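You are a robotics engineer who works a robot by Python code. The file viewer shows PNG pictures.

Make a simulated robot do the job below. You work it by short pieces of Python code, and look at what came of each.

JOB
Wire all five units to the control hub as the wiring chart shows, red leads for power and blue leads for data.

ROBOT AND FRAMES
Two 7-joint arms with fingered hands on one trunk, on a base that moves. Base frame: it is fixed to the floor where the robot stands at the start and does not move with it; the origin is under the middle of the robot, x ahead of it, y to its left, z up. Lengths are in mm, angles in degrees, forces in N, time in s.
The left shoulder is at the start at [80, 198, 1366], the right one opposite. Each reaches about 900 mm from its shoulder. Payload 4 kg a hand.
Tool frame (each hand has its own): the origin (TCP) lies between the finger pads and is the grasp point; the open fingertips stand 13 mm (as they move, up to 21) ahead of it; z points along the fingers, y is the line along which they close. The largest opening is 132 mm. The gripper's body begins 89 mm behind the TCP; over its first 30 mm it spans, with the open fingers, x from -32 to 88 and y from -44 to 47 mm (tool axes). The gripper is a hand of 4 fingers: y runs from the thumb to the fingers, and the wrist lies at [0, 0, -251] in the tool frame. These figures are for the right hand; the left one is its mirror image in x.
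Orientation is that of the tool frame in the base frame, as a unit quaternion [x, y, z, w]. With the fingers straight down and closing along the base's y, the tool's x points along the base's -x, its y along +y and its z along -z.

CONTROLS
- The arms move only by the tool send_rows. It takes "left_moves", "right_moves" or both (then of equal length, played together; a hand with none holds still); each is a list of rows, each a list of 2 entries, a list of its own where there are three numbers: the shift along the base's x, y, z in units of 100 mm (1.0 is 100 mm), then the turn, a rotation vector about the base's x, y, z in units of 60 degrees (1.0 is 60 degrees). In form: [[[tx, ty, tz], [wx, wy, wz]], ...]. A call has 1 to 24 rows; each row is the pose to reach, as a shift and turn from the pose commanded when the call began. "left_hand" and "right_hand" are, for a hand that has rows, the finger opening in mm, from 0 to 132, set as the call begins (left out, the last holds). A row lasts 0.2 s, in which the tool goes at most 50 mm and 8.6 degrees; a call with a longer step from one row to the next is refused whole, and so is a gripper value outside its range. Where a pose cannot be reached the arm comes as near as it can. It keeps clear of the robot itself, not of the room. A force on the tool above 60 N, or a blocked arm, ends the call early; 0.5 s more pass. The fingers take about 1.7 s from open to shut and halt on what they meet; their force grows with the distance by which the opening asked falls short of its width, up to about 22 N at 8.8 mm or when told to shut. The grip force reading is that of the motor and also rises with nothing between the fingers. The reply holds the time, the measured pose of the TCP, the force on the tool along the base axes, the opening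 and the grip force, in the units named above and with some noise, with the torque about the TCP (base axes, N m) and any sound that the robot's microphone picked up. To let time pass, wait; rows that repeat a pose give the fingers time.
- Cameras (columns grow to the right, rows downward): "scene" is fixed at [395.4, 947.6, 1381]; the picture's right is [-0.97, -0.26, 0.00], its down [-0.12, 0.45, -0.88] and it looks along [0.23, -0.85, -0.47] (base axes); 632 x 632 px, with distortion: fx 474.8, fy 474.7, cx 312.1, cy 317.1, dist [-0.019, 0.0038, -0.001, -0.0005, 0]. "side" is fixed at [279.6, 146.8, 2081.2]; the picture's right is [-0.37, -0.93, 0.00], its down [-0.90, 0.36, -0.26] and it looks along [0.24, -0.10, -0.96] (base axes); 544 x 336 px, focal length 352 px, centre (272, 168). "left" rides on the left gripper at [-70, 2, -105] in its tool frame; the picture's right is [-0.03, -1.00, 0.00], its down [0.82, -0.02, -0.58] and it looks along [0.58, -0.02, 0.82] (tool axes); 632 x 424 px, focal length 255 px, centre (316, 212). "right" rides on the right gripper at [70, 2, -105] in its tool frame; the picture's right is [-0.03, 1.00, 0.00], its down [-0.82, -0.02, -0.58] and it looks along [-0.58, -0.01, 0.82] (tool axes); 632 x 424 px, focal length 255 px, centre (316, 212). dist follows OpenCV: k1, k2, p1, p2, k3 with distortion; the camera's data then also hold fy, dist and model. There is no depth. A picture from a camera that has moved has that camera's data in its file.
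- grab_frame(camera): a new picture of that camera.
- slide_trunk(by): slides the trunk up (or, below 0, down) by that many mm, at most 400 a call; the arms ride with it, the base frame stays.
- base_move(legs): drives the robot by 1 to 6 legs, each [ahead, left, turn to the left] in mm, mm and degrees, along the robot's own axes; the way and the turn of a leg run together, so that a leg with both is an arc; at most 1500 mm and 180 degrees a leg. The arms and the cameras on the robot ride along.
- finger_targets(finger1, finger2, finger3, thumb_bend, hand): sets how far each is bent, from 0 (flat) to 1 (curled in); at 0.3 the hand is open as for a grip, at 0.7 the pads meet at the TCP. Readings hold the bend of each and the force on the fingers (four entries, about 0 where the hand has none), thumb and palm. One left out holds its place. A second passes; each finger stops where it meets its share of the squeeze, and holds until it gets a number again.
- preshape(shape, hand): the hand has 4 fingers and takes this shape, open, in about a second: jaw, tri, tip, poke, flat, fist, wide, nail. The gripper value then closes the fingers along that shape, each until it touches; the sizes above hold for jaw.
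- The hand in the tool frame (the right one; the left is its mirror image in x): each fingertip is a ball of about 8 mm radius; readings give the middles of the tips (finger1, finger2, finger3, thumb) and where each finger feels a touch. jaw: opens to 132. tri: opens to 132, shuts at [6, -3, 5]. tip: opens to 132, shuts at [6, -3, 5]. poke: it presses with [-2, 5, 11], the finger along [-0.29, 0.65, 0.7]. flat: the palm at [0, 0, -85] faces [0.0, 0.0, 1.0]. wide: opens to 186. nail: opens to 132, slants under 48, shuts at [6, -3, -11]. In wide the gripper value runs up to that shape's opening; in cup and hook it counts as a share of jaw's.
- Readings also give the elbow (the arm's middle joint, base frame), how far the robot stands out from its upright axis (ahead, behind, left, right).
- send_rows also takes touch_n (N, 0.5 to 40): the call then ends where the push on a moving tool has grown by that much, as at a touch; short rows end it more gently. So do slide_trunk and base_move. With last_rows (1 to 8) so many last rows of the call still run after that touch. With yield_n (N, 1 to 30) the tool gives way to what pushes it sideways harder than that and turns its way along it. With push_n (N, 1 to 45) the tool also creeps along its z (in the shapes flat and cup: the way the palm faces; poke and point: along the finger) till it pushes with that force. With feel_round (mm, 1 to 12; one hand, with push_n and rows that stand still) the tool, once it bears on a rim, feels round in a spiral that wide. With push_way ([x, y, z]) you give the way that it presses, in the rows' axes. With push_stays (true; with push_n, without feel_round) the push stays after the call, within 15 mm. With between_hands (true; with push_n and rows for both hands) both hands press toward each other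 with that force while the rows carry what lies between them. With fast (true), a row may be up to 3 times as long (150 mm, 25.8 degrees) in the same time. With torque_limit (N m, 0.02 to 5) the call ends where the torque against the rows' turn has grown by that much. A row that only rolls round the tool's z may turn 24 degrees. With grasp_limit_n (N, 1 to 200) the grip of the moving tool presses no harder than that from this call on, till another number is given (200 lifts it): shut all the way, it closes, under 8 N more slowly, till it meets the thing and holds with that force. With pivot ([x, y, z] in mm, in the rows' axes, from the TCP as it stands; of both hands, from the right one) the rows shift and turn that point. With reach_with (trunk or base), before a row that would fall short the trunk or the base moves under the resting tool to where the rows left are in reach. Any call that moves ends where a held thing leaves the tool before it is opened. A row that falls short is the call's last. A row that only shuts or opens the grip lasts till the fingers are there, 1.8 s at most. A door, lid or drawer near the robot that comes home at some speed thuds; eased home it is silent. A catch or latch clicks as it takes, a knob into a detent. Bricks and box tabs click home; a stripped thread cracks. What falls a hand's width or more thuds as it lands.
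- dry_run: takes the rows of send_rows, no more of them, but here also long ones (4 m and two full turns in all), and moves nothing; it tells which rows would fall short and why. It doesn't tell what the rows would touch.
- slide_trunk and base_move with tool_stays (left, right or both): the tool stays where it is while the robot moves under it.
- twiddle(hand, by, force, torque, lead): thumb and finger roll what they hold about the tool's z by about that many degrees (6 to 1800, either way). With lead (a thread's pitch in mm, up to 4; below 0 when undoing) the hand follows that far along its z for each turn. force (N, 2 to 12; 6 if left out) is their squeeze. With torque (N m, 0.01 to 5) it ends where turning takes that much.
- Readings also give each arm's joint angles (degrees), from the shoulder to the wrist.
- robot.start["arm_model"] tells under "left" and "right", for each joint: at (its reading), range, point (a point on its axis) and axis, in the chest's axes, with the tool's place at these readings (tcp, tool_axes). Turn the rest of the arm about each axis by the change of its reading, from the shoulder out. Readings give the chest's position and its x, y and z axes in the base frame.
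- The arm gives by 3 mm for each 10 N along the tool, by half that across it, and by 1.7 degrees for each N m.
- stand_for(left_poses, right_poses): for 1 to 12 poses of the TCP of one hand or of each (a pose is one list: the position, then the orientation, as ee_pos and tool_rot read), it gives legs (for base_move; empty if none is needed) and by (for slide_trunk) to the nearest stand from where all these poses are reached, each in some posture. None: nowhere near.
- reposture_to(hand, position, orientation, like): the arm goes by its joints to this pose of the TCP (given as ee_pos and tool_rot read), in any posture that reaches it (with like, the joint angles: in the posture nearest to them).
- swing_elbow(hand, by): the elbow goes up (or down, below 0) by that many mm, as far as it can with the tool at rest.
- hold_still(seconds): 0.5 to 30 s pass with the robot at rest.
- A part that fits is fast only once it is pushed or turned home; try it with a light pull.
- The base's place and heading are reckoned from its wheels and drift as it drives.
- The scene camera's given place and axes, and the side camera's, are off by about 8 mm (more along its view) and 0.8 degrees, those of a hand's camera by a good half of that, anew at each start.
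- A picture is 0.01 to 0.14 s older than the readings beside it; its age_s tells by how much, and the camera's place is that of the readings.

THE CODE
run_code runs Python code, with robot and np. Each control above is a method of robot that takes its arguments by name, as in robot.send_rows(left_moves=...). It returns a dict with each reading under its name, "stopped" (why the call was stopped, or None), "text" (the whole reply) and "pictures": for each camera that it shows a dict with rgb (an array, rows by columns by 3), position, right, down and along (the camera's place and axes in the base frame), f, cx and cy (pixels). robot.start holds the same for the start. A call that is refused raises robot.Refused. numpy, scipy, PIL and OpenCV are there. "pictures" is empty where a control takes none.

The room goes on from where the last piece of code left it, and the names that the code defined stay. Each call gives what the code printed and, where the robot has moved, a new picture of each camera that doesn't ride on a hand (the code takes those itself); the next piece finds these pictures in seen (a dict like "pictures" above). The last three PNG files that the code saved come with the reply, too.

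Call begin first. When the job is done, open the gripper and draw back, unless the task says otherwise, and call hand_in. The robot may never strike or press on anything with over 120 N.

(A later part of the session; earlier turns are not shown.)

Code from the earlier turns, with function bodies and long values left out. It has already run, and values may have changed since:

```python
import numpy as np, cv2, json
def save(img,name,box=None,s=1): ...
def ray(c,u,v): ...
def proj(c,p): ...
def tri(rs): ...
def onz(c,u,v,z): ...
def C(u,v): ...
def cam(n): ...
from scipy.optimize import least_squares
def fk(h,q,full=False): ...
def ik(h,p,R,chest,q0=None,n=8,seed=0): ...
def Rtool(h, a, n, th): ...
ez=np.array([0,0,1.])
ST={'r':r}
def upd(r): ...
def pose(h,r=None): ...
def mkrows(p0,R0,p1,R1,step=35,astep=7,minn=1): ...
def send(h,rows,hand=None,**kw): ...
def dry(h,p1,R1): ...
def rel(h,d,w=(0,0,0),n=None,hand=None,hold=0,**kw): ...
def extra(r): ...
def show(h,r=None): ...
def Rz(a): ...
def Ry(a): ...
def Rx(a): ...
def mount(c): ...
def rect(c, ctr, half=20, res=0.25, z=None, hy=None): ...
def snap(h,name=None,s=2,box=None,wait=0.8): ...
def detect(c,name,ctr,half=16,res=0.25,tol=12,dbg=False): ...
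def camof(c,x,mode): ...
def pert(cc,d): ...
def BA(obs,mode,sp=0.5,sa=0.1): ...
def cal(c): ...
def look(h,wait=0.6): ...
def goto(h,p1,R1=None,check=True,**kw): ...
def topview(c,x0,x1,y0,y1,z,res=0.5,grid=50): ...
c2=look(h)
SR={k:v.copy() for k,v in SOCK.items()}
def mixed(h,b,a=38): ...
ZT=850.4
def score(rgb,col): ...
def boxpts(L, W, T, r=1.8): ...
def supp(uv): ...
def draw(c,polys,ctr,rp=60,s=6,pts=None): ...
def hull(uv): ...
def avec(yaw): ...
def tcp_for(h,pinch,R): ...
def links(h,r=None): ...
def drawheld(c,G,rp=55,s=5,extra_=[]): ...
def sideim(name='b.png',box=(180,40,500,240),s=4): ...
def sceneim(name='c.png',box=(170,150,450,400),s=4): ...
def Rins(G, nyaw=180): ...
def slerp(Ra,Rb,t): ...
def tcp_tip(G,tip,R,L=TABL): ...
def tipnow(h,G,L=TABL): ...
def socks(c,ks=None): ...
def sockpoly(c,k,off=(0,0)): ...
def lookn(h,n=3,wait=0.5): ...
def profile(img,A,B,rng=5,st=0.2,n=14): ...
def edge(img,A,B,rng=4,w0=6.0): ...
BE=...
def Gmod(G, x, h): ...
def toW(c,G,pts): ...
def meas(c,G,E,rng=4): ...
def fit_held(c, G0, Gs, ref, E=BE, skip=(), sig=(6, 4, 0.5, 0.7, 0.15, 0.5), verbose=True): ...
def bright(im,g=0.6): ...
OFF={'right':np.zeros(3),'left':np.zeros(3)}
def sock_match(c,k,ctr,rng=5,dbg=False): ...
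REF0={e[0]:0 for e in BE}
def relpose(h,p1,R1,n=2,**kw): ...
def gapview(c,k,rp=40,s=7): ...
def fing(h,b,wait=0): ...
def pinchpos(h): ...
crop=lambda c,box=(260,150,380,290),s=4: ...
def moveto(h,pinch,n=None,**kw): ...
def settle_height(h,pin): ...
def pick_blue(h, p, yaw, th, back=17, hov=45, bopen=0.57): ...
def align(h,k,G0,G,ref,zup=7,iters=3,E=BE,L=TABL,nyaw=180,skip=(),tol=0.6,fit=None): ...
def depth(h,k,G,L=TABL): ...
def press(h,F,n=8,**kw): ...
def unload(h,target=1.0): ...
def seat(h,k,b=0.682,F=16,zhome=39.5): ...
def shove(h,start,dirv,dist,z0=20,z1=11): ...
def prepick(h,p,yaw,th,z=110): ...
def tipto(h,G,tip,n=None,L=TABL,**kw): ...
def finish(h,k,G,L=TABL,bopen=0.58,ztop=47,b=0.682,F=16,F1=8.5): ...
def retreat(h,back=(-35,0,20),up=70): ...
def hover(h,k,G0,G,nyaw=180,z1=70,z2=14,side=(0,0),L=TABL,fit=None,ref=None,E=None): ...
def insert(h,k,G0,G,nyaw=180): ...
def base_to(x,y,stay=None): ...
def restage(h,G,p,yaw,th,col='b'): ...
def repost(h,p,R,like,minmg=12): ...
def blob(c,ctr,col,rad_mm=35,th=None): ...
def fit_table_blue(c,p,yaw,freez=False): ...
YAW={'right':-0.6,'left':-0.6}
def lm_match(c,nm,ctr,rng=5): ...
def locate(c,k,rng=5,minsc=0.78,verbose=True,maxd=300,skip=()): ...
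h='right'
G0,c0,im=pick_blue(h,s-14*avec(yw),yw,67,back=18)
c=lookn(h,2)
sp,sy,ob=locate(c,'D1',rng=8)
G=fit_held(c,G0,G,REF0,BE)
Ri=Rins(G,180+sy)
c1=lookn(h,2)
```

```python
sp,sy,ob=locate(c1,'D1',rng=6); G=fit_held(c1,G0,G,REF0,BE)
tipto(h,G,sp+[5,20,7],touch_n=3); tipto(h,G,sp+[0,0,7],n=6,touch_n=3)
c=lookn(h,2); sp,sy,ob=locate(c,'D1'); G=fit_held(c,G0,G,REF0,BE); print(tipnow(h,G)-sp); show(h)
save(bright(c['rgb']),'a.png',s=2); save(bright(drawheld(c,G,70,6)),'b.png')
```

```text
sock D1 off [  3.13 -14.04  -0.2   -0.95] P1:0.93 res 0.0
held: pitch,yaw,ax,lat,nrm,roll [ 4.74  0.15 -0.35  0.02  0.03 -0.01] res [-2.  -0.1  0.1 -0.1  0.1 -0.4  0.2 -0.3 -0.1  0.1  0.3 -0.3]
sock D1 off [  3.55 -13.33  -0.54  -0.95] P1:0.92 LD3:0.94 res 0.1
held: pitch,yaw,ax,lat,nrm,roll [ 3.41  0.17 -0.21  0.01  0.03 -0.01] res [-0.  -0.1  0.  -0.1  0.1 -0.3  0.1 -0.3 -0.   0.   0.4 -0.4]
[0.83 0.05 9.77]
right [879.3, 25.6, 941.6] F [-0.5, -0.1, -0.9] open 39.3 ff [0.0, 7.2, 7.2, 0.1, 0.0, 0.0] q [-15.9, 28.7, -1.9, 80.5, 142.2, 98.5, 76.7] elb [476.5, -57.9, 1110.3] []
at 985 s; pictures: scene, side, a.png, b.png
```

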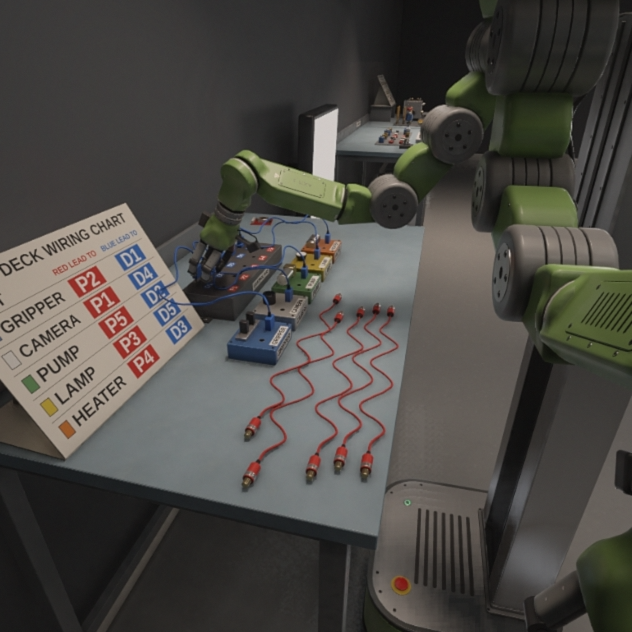

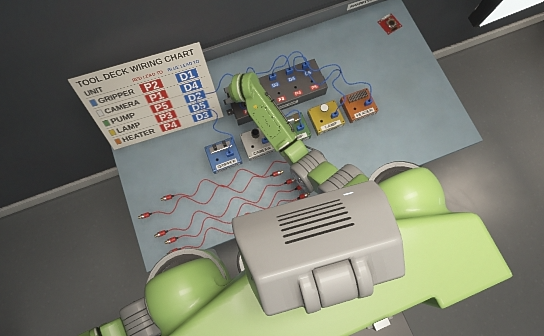

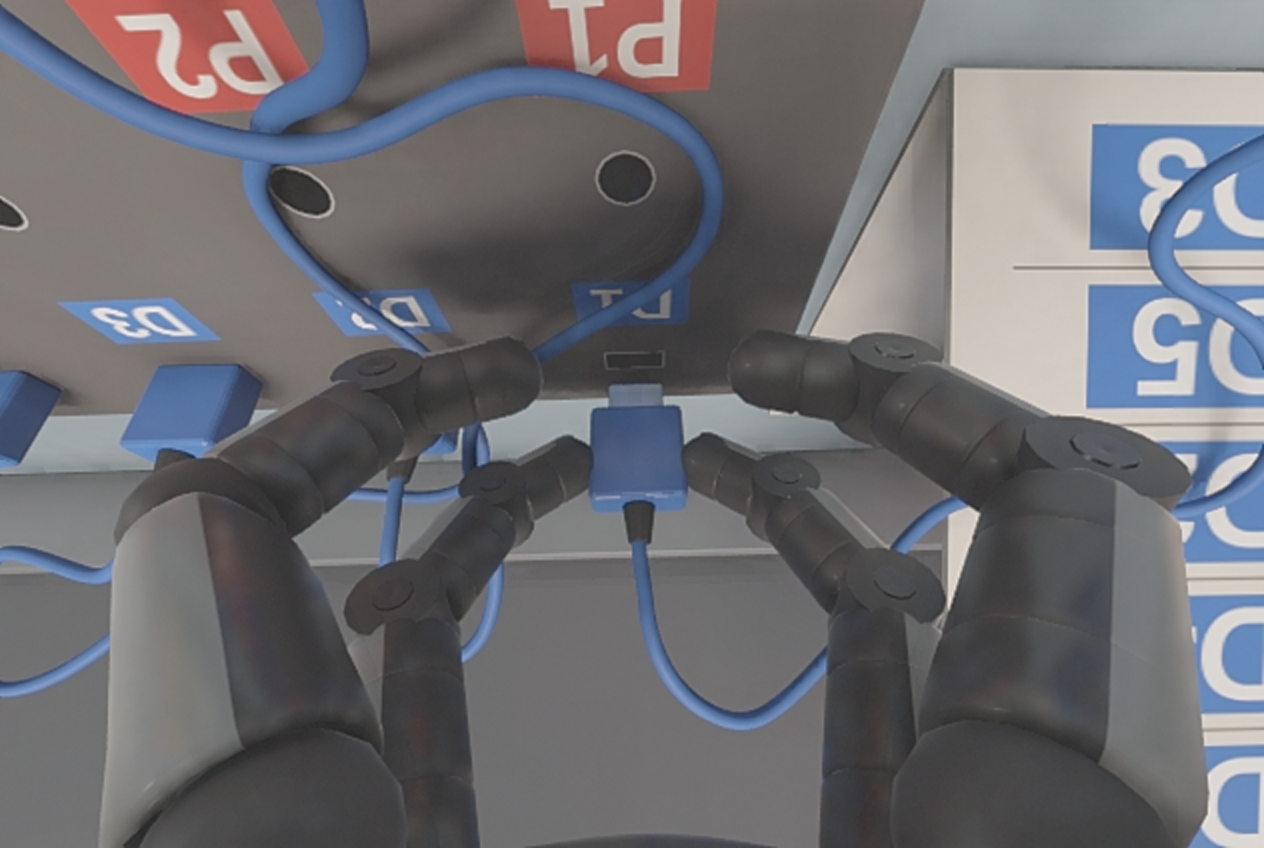

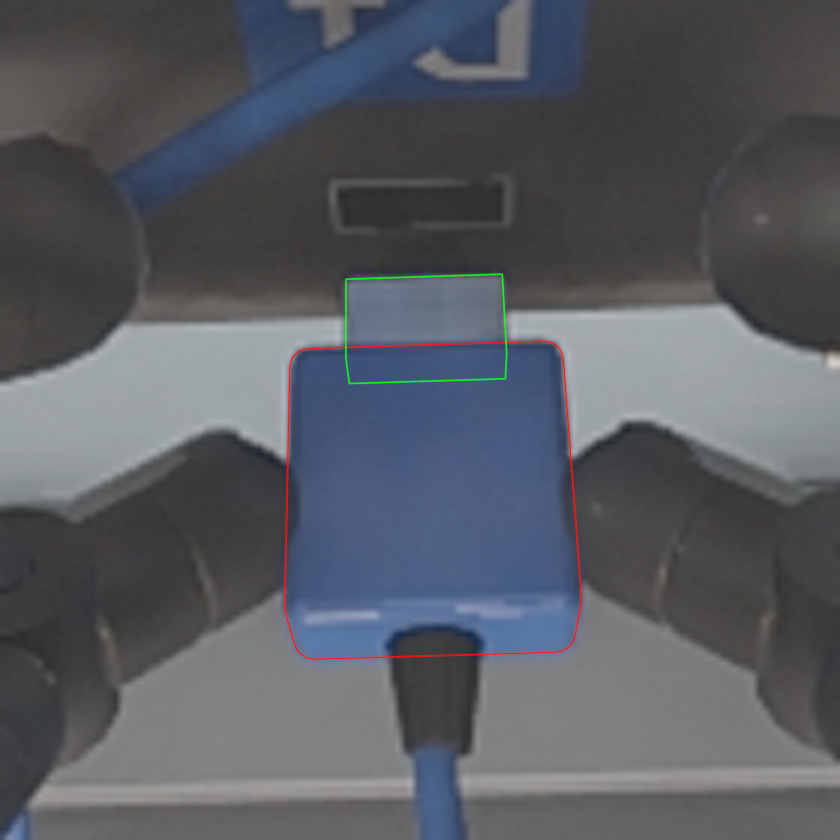

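```python
print(proj(c,sp), sock_match(c,'D1',sp))
OFF[h]=sp-SR['D1']
G,ok=insert(h,'D1',G0,G)
```

```text
[316.8 179.7] (array([316.75, 179.68]), 0.7738936543464661)
held: pitch,yaw,ax,lat,nrm,roll [ 3.46  0.2  -0.22 -0.    0.02 -0.02] res [ 0.  -0.1  0.  -0.1  0.1 -0.3  0.1 -0.3  0.   0.   0.4 -0.4]
  err [0.82 0.08 9.67] angle 0.51 n ['P1', 'LD3']
held: pitch,yaw,ax,lat,nrm,roll [ 2.92  0.3  -0.02  0.03  0.05 -0.05] res [ 0.1  0.2 -0.3 -0.1  0.4 -0.2  0.2 -0.2 -0.1  0.   0.6 -0.7]
  err [0.42 0.35 5.45] angle 0.59 n ['P1', 'LD3']
  press 5 None []
  tip-sock [-0.27 -0.47 -2.61] F [-0.16, 0.18, 4.35] ff [0.0, 8.4, 8.3, 0.0, 0.0, 0.0] n 1
  press 8.5 None []
  tip-sock [ 0.38 -0.35 -5.65] F [-0.89, 0.68, 8.19] ff [0.1, 9.0, 8.8, 0.1, 0.1, 0.0] n 1
  over top [-0.57  0.52 46.85]
  tips [[-17.0, 12.5, 6.2], [-17.9, -12.4, 6.7]] [0.1, 0.0]
  press 5 None []
  press 16 None ['heard: snap']
  pinch-sock [-0.    1.1  39.44] F [-1.54, -1.21, 15.88] [0.0, 5.8, 11.0, 0.0, 0.1, 0.0] ['heard: snap']
seated True
at 1009 s; pictures: scene, side, b.png, a.png
```

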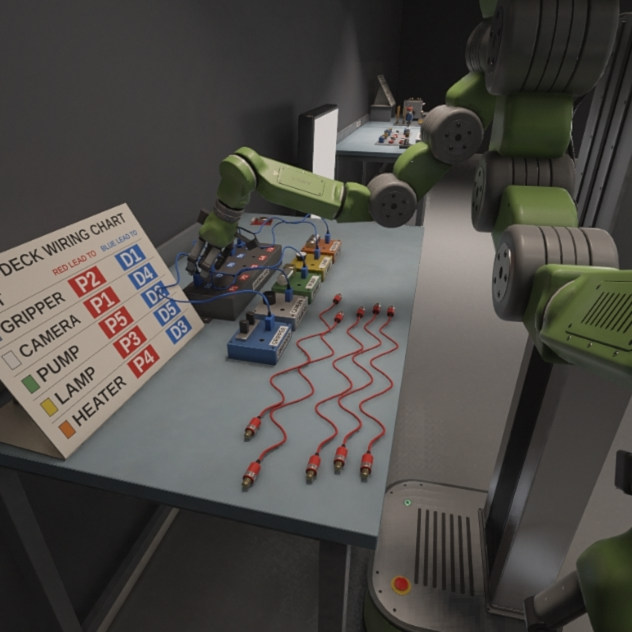

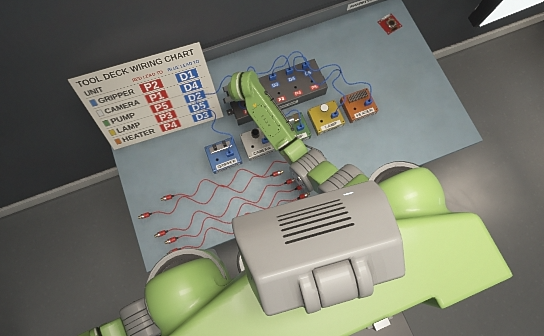

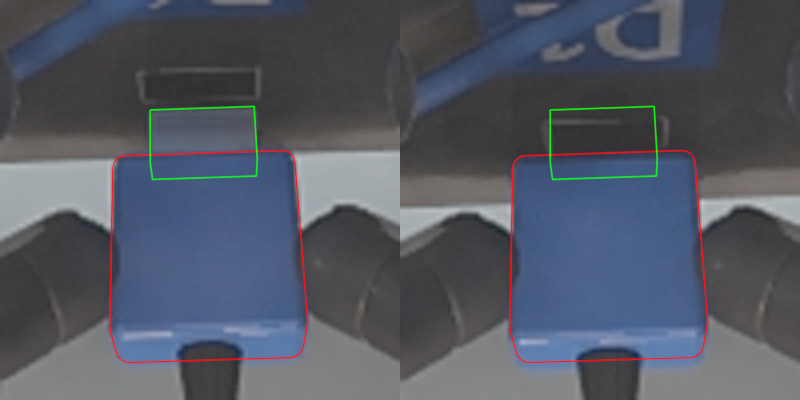

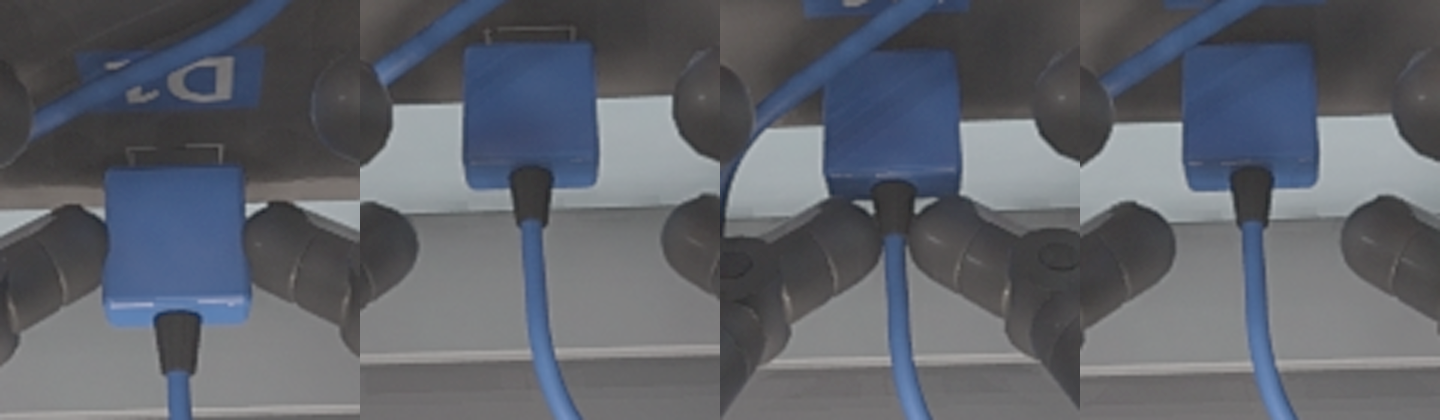

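```python
retreat(h,back=(-25,0,25),up=90)
goto(h,tcp_for(h,[720,-20,1075],pose(h)[1]),step=20)
c=lookn(h,1); save(bright(c['rgb']),'a.png',s=2)
base_to(120,90); show(h); sideim(box=(120,40,440,280),s=4); sceneim(box=(140,200,420,500),s=3)
```

```text
base [119.5, 93.7, 0.0] None []
right [604.9, -16.6, 1073.2] F [-0.4, -0.9, 0.0] open 39.1 ff [0.0, 0.0, 0.0, 0.1, 0.1, 0.0] q [-16.9, -5.7, 29.5, 116.4, 106.9, 153.0, 38.6] elb [281.5, -80.3, 1084.9] []
at 1017 s; pictures: scene, side, a.png, b.png, c.png
```

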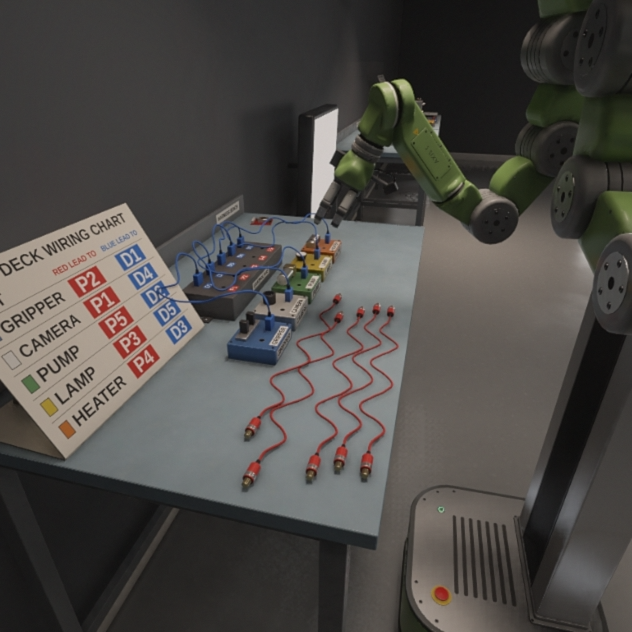

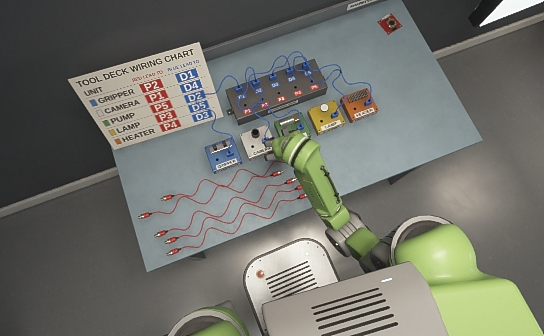

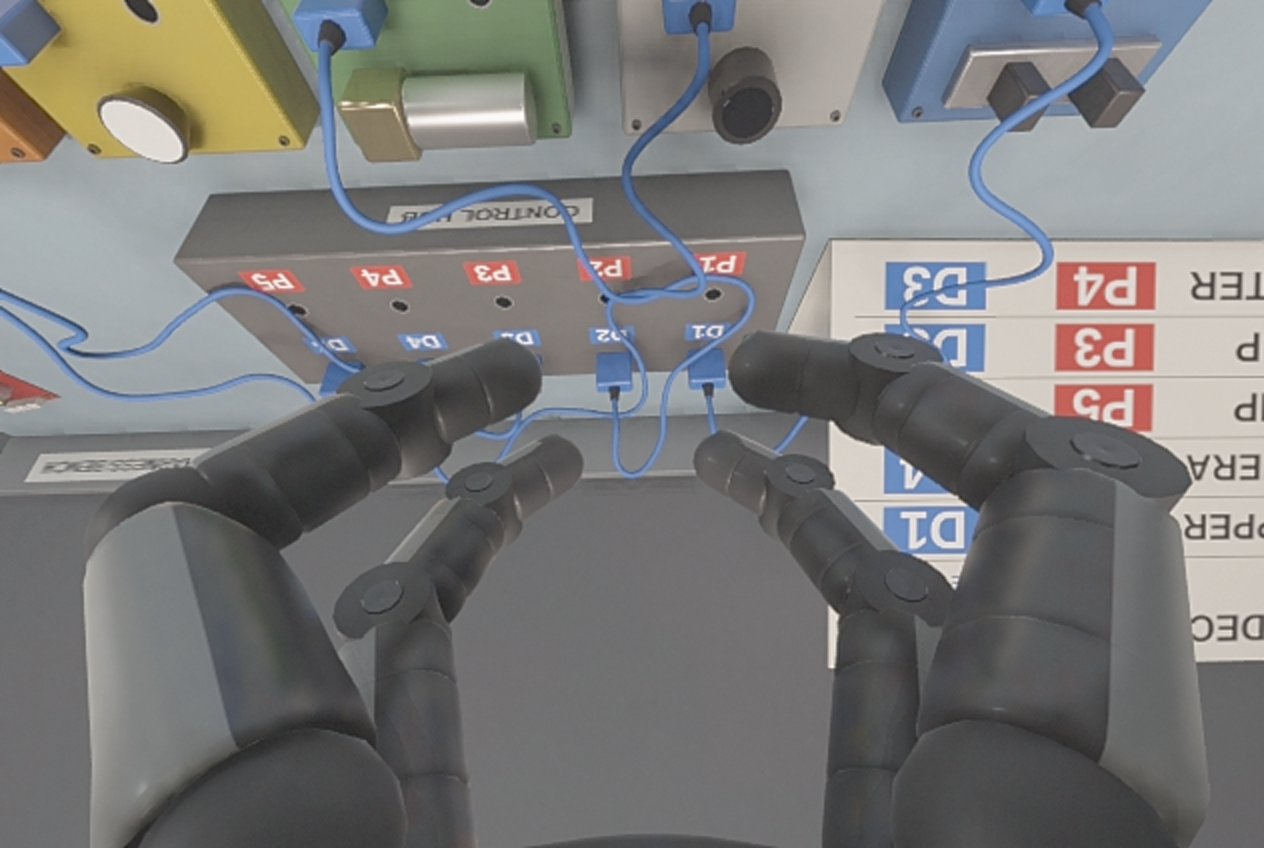

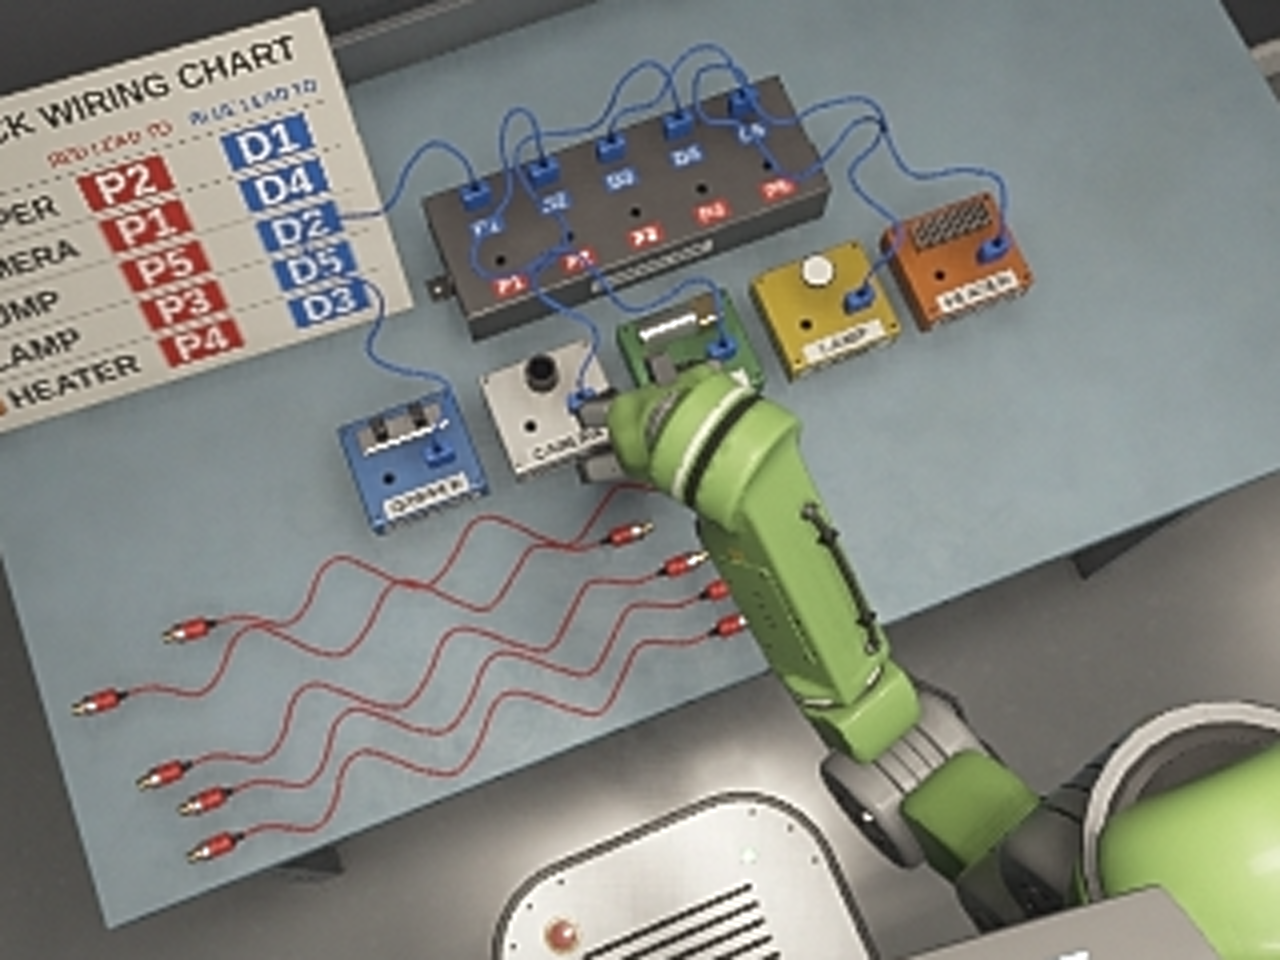

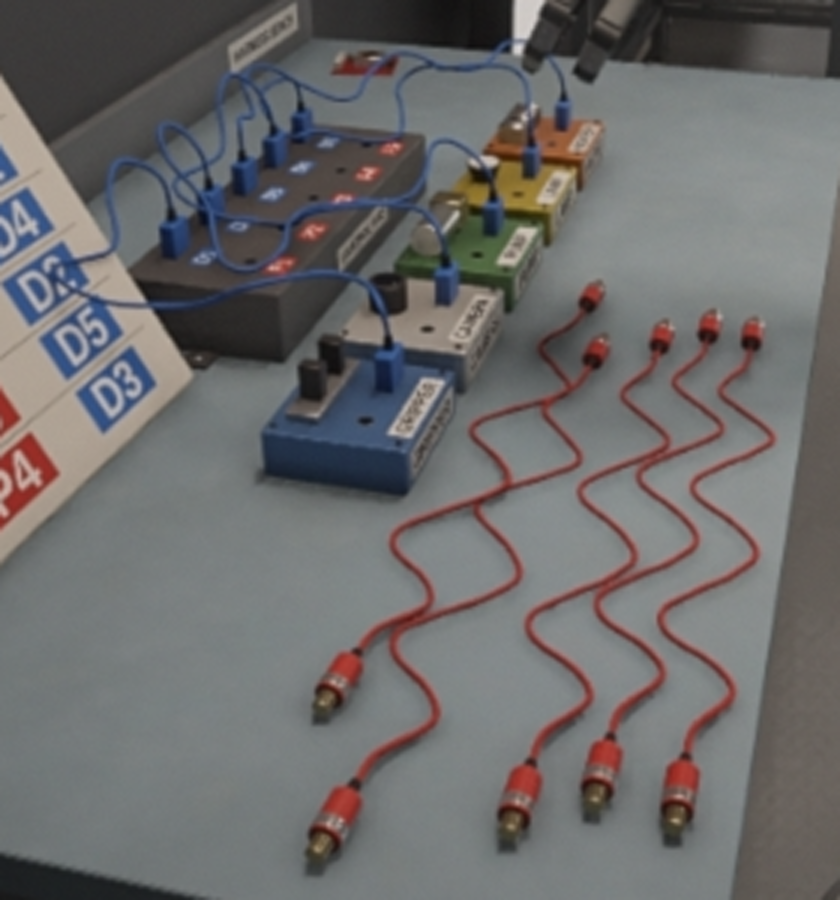

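```python
ch=np.array(ST['r']['chest position'])
q0=np.array(ST['r'][h+'_joint angles'])
for by in (90,180,260,320):
  for p,th in (((540,-60,1010),55),((590,-75,860),62),((540,-330,870),62)):
    Rr=Rtool(h,avec(-85),ez,th)
    print(by,p,ik(h,tcp_for(h,p,Rr),Rr,ch+[0,by-93.7,0],q0=np.array([-20.,-12,51,60,70,140,-40]),n=1)[0])
```

```text
90 (540, -60, 1010) (np.float64(0.0), 4, array([-37., -23.,  87.,  27.,  58., 160., -53.]))
90 (590, -75, 860) (np.float64(0.0), 25, array([-34.,  10.,  33.,  27.,  79., 132., -17.]))
90 (540, -330, 870) (np.float64(0.0), 49, array([  1., -17.,  31.,  70.,  88.,  98., -27.]))
180 (540, -60, 1010) (np.float64(0.0), 16, array([-26., -33.,  79.,  53.,  65., 146., -54.]))
180 (590, -75, 860) (np.float64(0.0), 31, array([-23.,  -4.,  44.,  33.,  81., 120., -17.]))
180 (540, -330, 870) (np.float64(0.0), 53, array([ 17., -13.,  28.,  69.,  95.,  81., -28.]))
260 (540, -60, 1010) (np.float64(0.0), 25, array([-13., -35.,  70.,  69.,  75., 131., -54.]))
260 (590, -75, 860) (np.float64(0.0), 36, array([-12., -11.,  47.,  38.,  84., 108., -17.]))
260 (540, -330, 870) (np.float64(0.0), 42, array([ 29., -15.,  49.,  44.,  98.,  64., -21.]))
320 (540, -60, 1010) (np.float64(0.0), 34, array([ -3., -32.,  60.,  78.,  83., 121., -57.]))
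320 (590, -75, 860) (np.float64(0.0), 40, array([ -3., -12.,  45.,  42.,  87.,  98., -18.]))
320 (540, -330, 870) (np.float64(0.0), 38, array([ 36.,  -6.,  42.,  40., 101.,  56., -22.]))
at 1017 s; pictures: none, as the robot has not moved
```

```python
show('left'); print({k:v for k,v in ST['r'].items() if 'stand' in k or 'ahead' in k})
cl=cam('left'); save(bright(cl['rgb']),'a.png',s=2); print(cl['position'],cl['along'])
```

```text
left [160.5, 769.3, 1019.1] F [-0.3, -1.0, -0.6] open 40.2 ff [0.1, 0.0, 0.0, 0.0, 0.0, 0.1] q [94.4, 6.3, 58.0, 48.8, 119.0, 149.0, 24.5] elb [187.6, 474.9, 1184.1] []
{'stands out': [515.0, 275.0, 737.0, 280.0]}
[ 161.3  700.8 1123.5] [-0.01  0.58 -0.82]
at 1017 s; pictures: a.png
```

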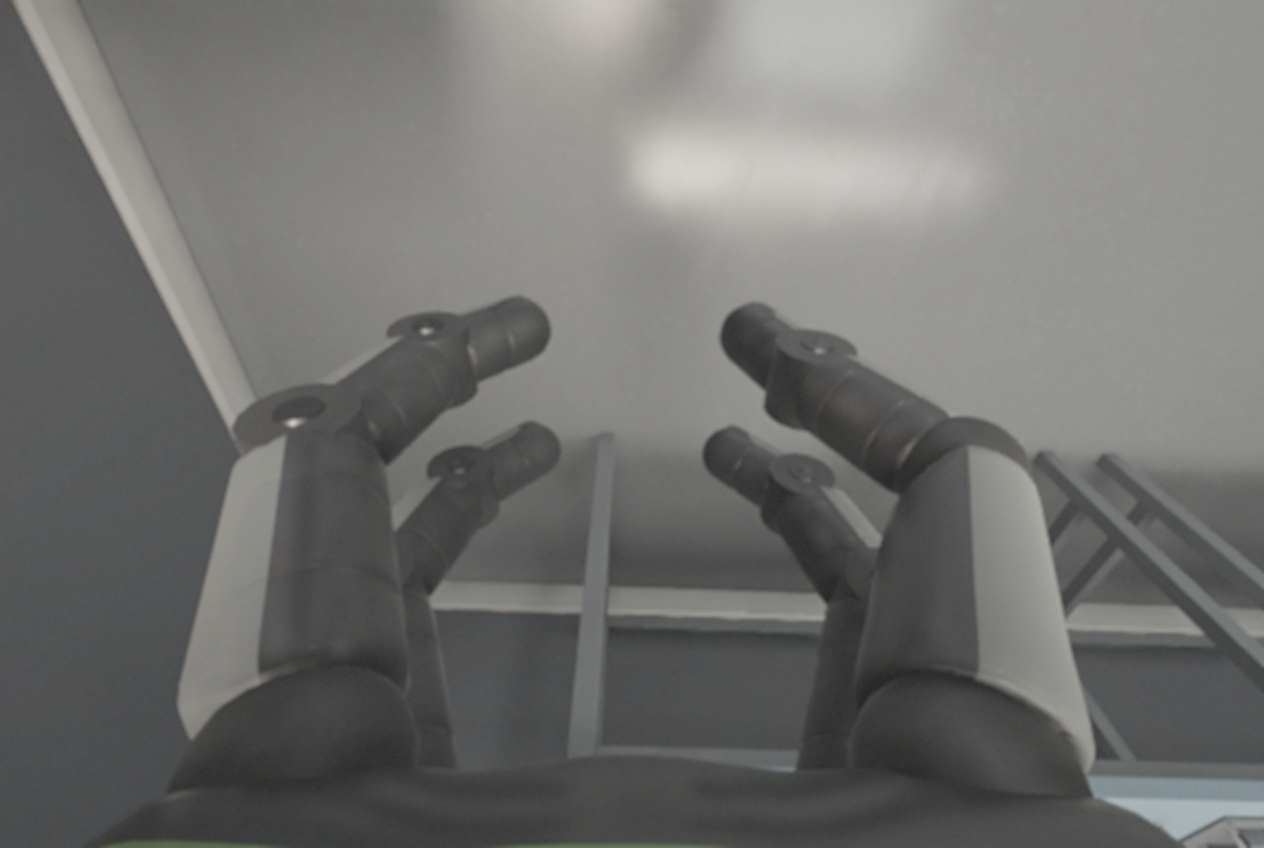

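```python
print('bench leg',onz(cl,302,218,0))
base_to(120,220,stay='right')
Rr=Rtool(h,avec(-90),ez,45)
goto(h,tcp_for(h,[540,-60,1040],Rr),Rr,step=20); show(h)
c=lookn(h,2); sp,sy,ob=locate(c,'pumpP',rng=12)
save(bright(c['rgb']),'a.png',s=2)
goto(h,tcp_for(h,[540,40,1040],Rr),Rr,step=20); show(h)
c2=lookn(h,2); sp,sy,ob=locate(c2,'pumpP',rng=12)
save(bright(c2['rgb']),'b.png',s=2)
save(bright(topview(c2,410,700,-200,150,ZT+8,res=0.35)),'c.png')
```

```text
bench leg [ 219.72 1533.88    0.  ]
base [120.9, 217.1, -0.0] None []
right [540.6, -69.6, 1057.0] F [0.0, -0.2, 0.5] open 39.1 ff [0.1, 0.0, 0.0, 0.0, 0.0, 0.0] q [-14.5, -37.9, 89.1, 56.5, 72.1, 148.1, -63.1] elb [250.6, 31.4, 1178.3] []
sock pumpP off [  1.67 -12.53  -0.1   -1.06] P1:0.89 P3:0.95 lampP:0.99 P4:0.95 heatP:0.97 P5:0.79 lampL1:0.89 LP3:0.98 LP4:0.99 LP5:0.93 res 0.4
Traceback (most recent call last):
  File "code116", line 7, in <module>
    goto(h,tcp_for(h,[540,40,1040],Rr),Rr,step=20); show(h)
    ~~~~^^^^^^^^^^^^^^^^^^^^^^^^^^^^^^^^^^^^^^^^^^
  File "code14", line 16, in goto
    if not t.startswith('every'): raise RuntimeError('dry: '+t)
                                  ^^^^^^^^^^^^^^^^^^^^^^^^^^^^^
RuntimeError: dry: right hand would fall short: row 3 (row 3: joint 3, 6 at its end (1 is at the shoulder); short by 16.0 mm and 0.0 degrees; no clear posture reaches the last pose from here; it does with the base 71.0 mm ahead and 71.0 to the left; it does with the tool turned by [0.0, -11.0, 11.0] degrees about the base axes; with reach_with the robot looks for a place from which the rows are in reach)
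right fingertips at the last pose, as now bent (base frame): [[513.0, 26.0, 1077.0], [517.0, 40.0, 1040.0], [563.0, 40.0, 1040.0], [567.0, 26.0, 1077.0]]
at 1025 s; pictures: scene, side, a.png
```

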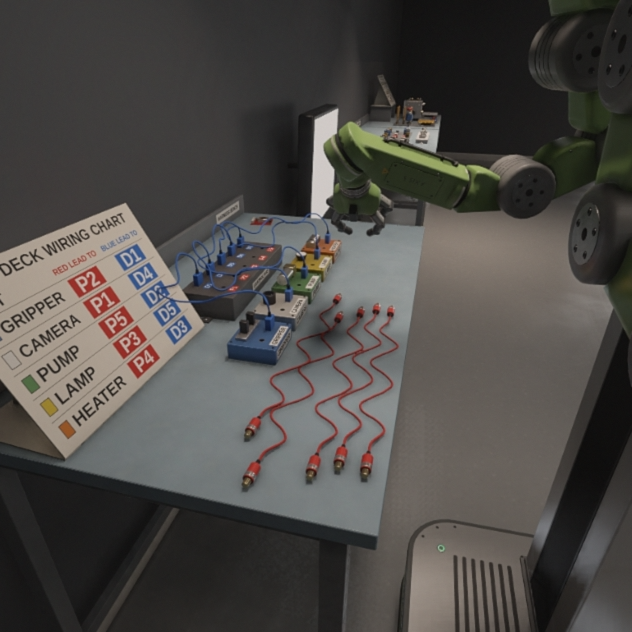

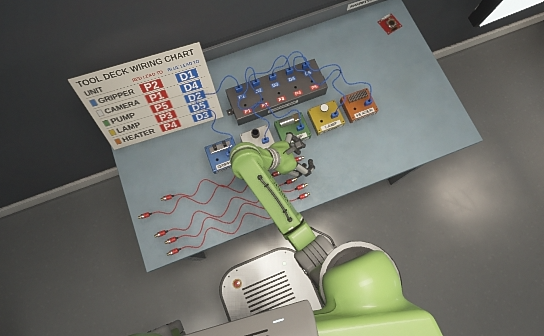

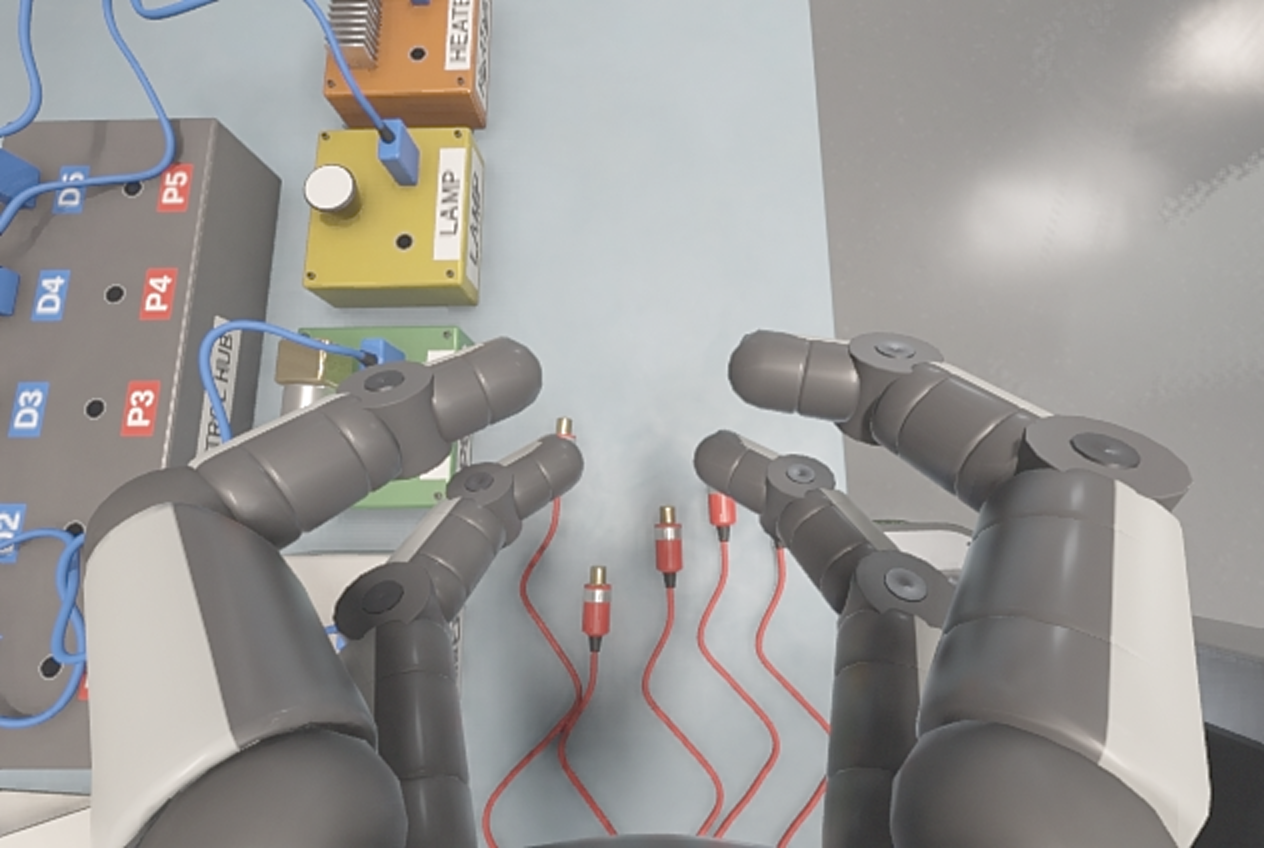

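```python
OFF[h]=sp-SR['pumpP']; YAW[h]=sy; cS=c
p1=onz(c,283,228,ZT+8); print(p1,[onz(c,u/2,v/2,ZT+8).round(0) for u,v in((596,608),(668,548),(721,503))])
VW=[]
for th,z in((40,75),(62,50)):
    Rr=Rtool(h,avec(-90),ez,th)
    goto(h,tcp_for(h,[p1[0]-6,p1[1]+(25 if th==40 else 10),ZT+z],Rr),Rr,step=20); c=lookn(h,3); VW.append(c)
save(bright(VW[1]['rgb']),'a.png',s=2)
save(np.hstack([draw(c,[],p1,50,7) for c in VW]),'b.png'); show(h)
```

```text
[586.   -81.52 858.4 ] [array([568.,  10., 858.]), array([524., -24., 858.]), array([490., -50., 858.])]
right [580.3, -73.8, 918.3] F [0.3, 0.3, 1.4] open 39.1 ff [0.1, 0.1, 0.1, 0.0, 0.0, 0.1] q [-18.6, -10.7, 49.7, 43.4, 75.1, 128.5, -29.8] elb [295.7, 52.4, 1113.9] []
at 1029 s; pictures: scene, side, a.png, b.png
```

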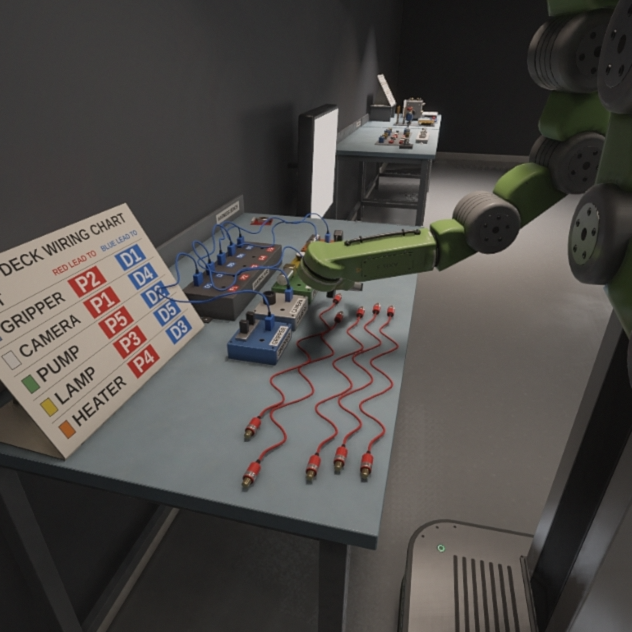

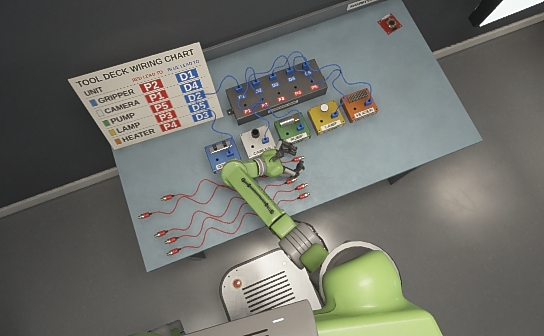

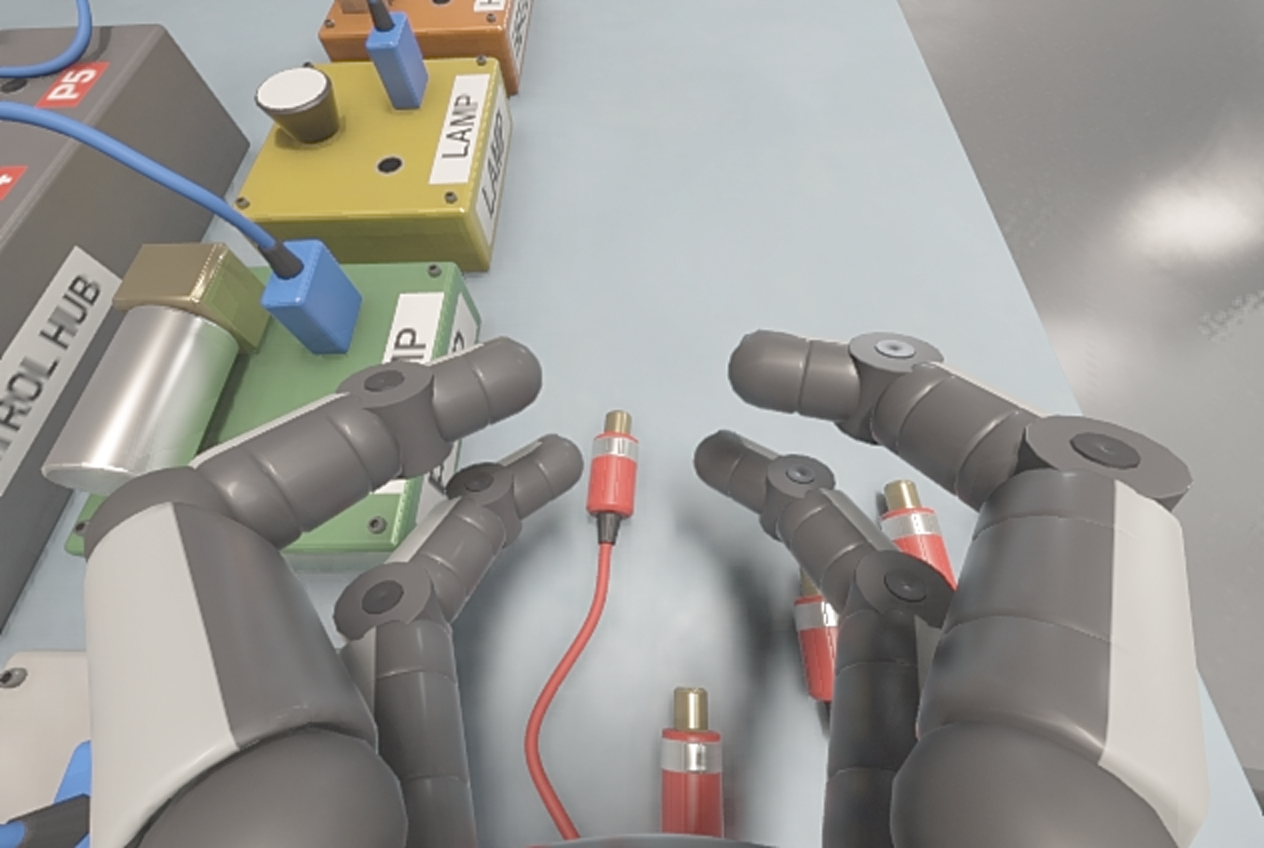

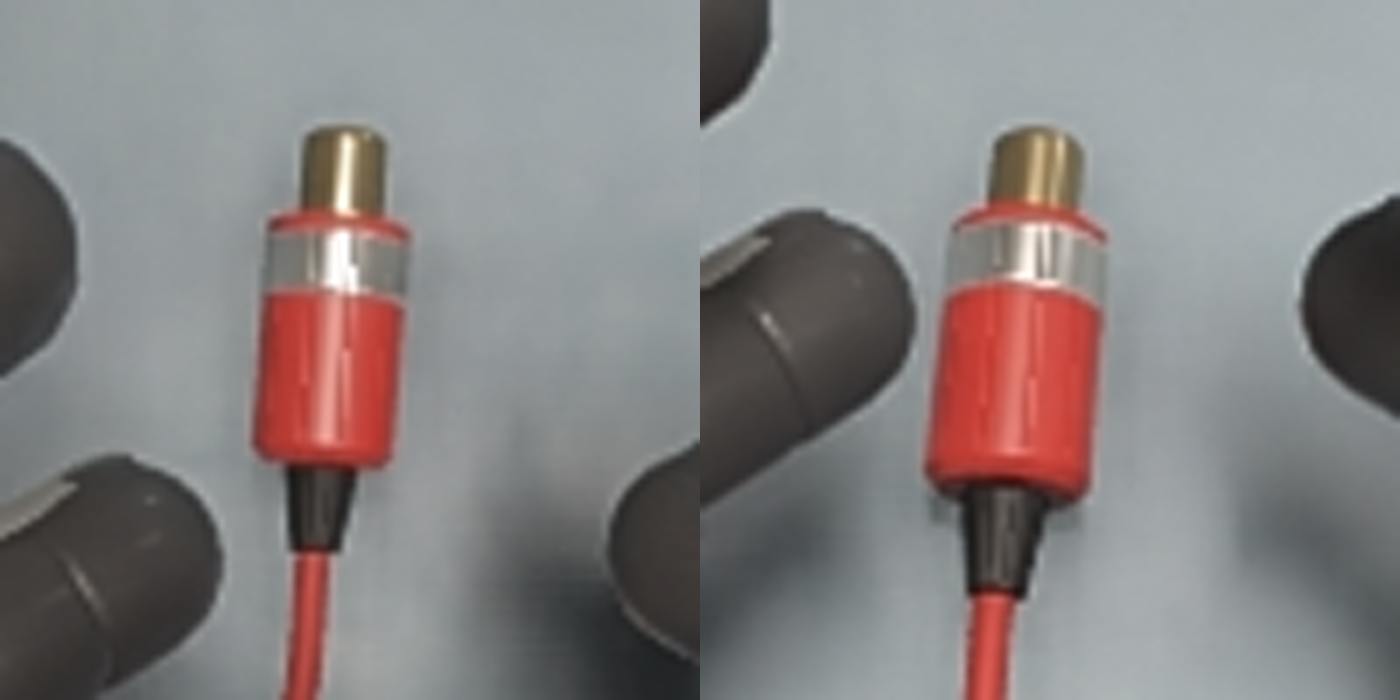

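```python
RDIM=dict(R=8.0,Lb=28.0,r=4.5,Lt=10.0,g1=2.0,g2=9.0,rr=8.2)
def rfeat(c,s,a,D=None,held=False):
    D=D or RDIM; v=c['position']-s; v=v-(v@a)*a; d=np.linalg.norm(v); n=v/d; l=np.cross(n,a)
    def sil(r,sg): k=r/d; return r*(k*n+sg*np.sqrt(1-k*k)*l)
    F=[]
    for sg,t in((1,'l'),(-1,'r')):
        F.append(('bar'+t,s+a*(D['Lt']-6)+sil(D['r'],sg),s+a*(D['Lt']-2.5)+sil(D['r'],sg)))
        F.append(('ring'+t,s-a*(D['g1']+1)+sil(D['rr'],sg),s-a*(D['g2']-1.5)+sil(D['rr'],sg)))
        if not held: F.append(('mid'+t,s-a*11+sil(D['R'],sg),s-a*18+sil(D['R'],sg)))
        F.append(('back'+t,s-a*(D['Lb']-4.5)+sil(D['R'],sg),s-a*(D['Lb']-2)+sil(D['R'],sg)))
    def arc(nm,x,r,a0,a1): F.append((nm,)+tuple(s+a*x+r*(np.cos(np.radians(t))*n+np.sin(np.radians(t))*l) for t in(a0,a1)))
    arc('tip',D['Lt'],D['r']-0.4,-22,22)
    arc('sh',0,D['R']-0.5,-16,16)
    for t,(a0,a1) in(('l',(18,40)),('r',(-18,-40))):
        arc('g2'+t,-D['g2'],D['rr'],a0,a1); arc('g1'+t,-D['g1'],D['rr'],a0,a1)
        arc('rear'+t,-D['Lb'],D['R']-0.5,*(np.sign(a0)*np.array([115,140])))
    return F
def rmeas(c,s,a,rng=3,held=False,D=None):
    img=np.log(c.get('rgbf',c['rgb']).astype(np.float32)+12); out={}
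    rs=score(c.get('rgbf',c['rgb']),'r')[...,None]*2
    for nm,A,B in rfeat(c,s,a,D,held):
        uv=proj(c,[A,B]); im=img if nm[:3] in('bar','tip','rin') else rs
        q,nn,g=edge(im,uv[0],uv[1],min(rng,1.4) if nm in('sh','g1l','g1r') else rng); out[nm]=(q,nn,g)
    return out
def rres(c,m,s,a,held=False,D=None): return {nm:float((m[nm][0]-proj(c,(A+B)/2))@m[nm][1]) for nm,A,B in rfeat(c,s,a,D,held)}
def rdraw(c,s,a,m=None,held=False,rp=50,sc=7):
    P_=[(proj(c,[A,B]),(0,255,0)) for nm,A,B in rfeat(c,s,a,None,held)]
    if m: P_+=[(np.array([q-[nn[1]*.6,-nn[0]*.6],q+[nn[1]*.6,-nn[0]*.6]]),(0,0,255)) for q,nn,g in m.values()]
    return draw(c,P_,s-a*10,rp,sc)
c=VW[0]; uv0=proj(c,p1).astype(int)-50
def px(u,v): return uv0+(np.array([u,v])+.5)/7-.5
for nm,(u,v),z in(('tip',(345,125),12.3),('sh',(342,210),15.5),('g1',(340,228),16),('g2',(335,292),16),('rear',(320,467),2),('boot',(315,552),8)): print(nm,onz(c,*px(u,v),ZT+z))
print(onz(c,*px(258,400),ZT+8),onz(c,*px(398,400),ZT+8),onz(c,*px(301,180),ZT+8),onz(c,*px(386,180),ZT+8))
```

```text
tip [ 586.8  -107.44  862.7 ]
sh [587.24 -96.92 865.9 ]
g1 [587.49 -94.78 866.4 ]
g2 [588.2  -87.56 866.4 ]
rear [590.98 -68.9  852.4 ]
boot [591.44 -58.8  858.4 ]
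[597.68 -76.47 858.4 ] [581.51 -76.07 858.4 ] [ 592.21 -102.14  858.4 ] [ 582.3  -101.88  858.4 ]
at 1029 s; pictures: none, as the robot has not moved
```

```python
RDIM.update(r=4.8,Lt=10.5,g1=2.1,g2=9.4)
keys=list(RDIM); x=np.r_[587.2,-96.9,-97.5,0,0,0,[RDIM[k] for k in keys]]
def unp(x,i):
    D=dict(zip(keys,x[6:])); s=np.array([x[0]+i*x[3],x[1]+i*x[4],ZT+8+x[5]]); return s,avec(x[2]),D
for it in range(3):
    ms=[rmeas(c,*unp(x,i)[:2],rng=2.5,D=unp(x,i)[2]) for i,c in enumerate(VW)]
    def f(x):
        e=[]
        for i,c in enumerate(VW):
            s,a,D=unp(x,i); e+=list(rres(c,ms[i],s,a,D=D).values())
        return np.r_[np.array(e)/0.25,x[3:5]/1.0,x[5]/0.3]
    o=least_squares(f,x,loss='cauchy',f_scale=1.5); x=o.x
print(x[:6],dict(zip(keys,x[6:].round(2))))
RDIM.update(unp(x,0)[2])
for i,c in enumerate(VW): print({k:round(v,1) for k,v in rres(c,ms[i],*unp(x,i)[:2]).items()})
save(np.hstack([rdraw(c,*unp(x,i)[:2],ms[i]) for i,c in enumerate(VW)]),'b.png')
r1s,r1a,_=unp(x,1); r1y=x[2]
```

```text
code118:4: RuntimeWarning: invalid value encountered in sqrt
  def sil(r,sg): k=r/d; return r*(k*n+sg*np.sqrt(1-k*k)*l)
[587.91 -96.82 -95.37   0.62   1.    -0.03] {'R': np.float64(8.07), 'Lb': np.float64(27.28), 'r': np.float64(4.85), 'Lt': np.float64(10.57), 'g1': np.float64(2.43), 'g2': np.float64(9.34), 'rr': np.float64(8.41)}
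{'barl': 0.0, 'ringl': -0.1, 'midl': 0.0, 'backl': -0.0, 'barr': -0.1, 'ringr': -0.0, 'midr': 0.1, 'backr': -0.1, 'tip': -0.2, 'sh': 0.1, 'g2l': -0.0, 'g1l': 0.1, 'rearl': -0.6, 'g2r': 0.2, 'g1r': 0.3, 'rearr': 0.7}
{'barl': -0.1, 'ringl': -0.1, 'midl': -0.0, 'backl': -0.0, 'barr': -0.0, 'ringr': -0.0, 'midr': 0.0, 'backr': 0.0, 'tip': 0.3, 'sh': -0.1, 'g2l': 0.1, 'g1l': 0.2, 'rearl': 0.1, 'g2r': -0.1, 'g1r': 0.0, 'rearr': -0.3}
at 1029 s; pictures: b.png
```

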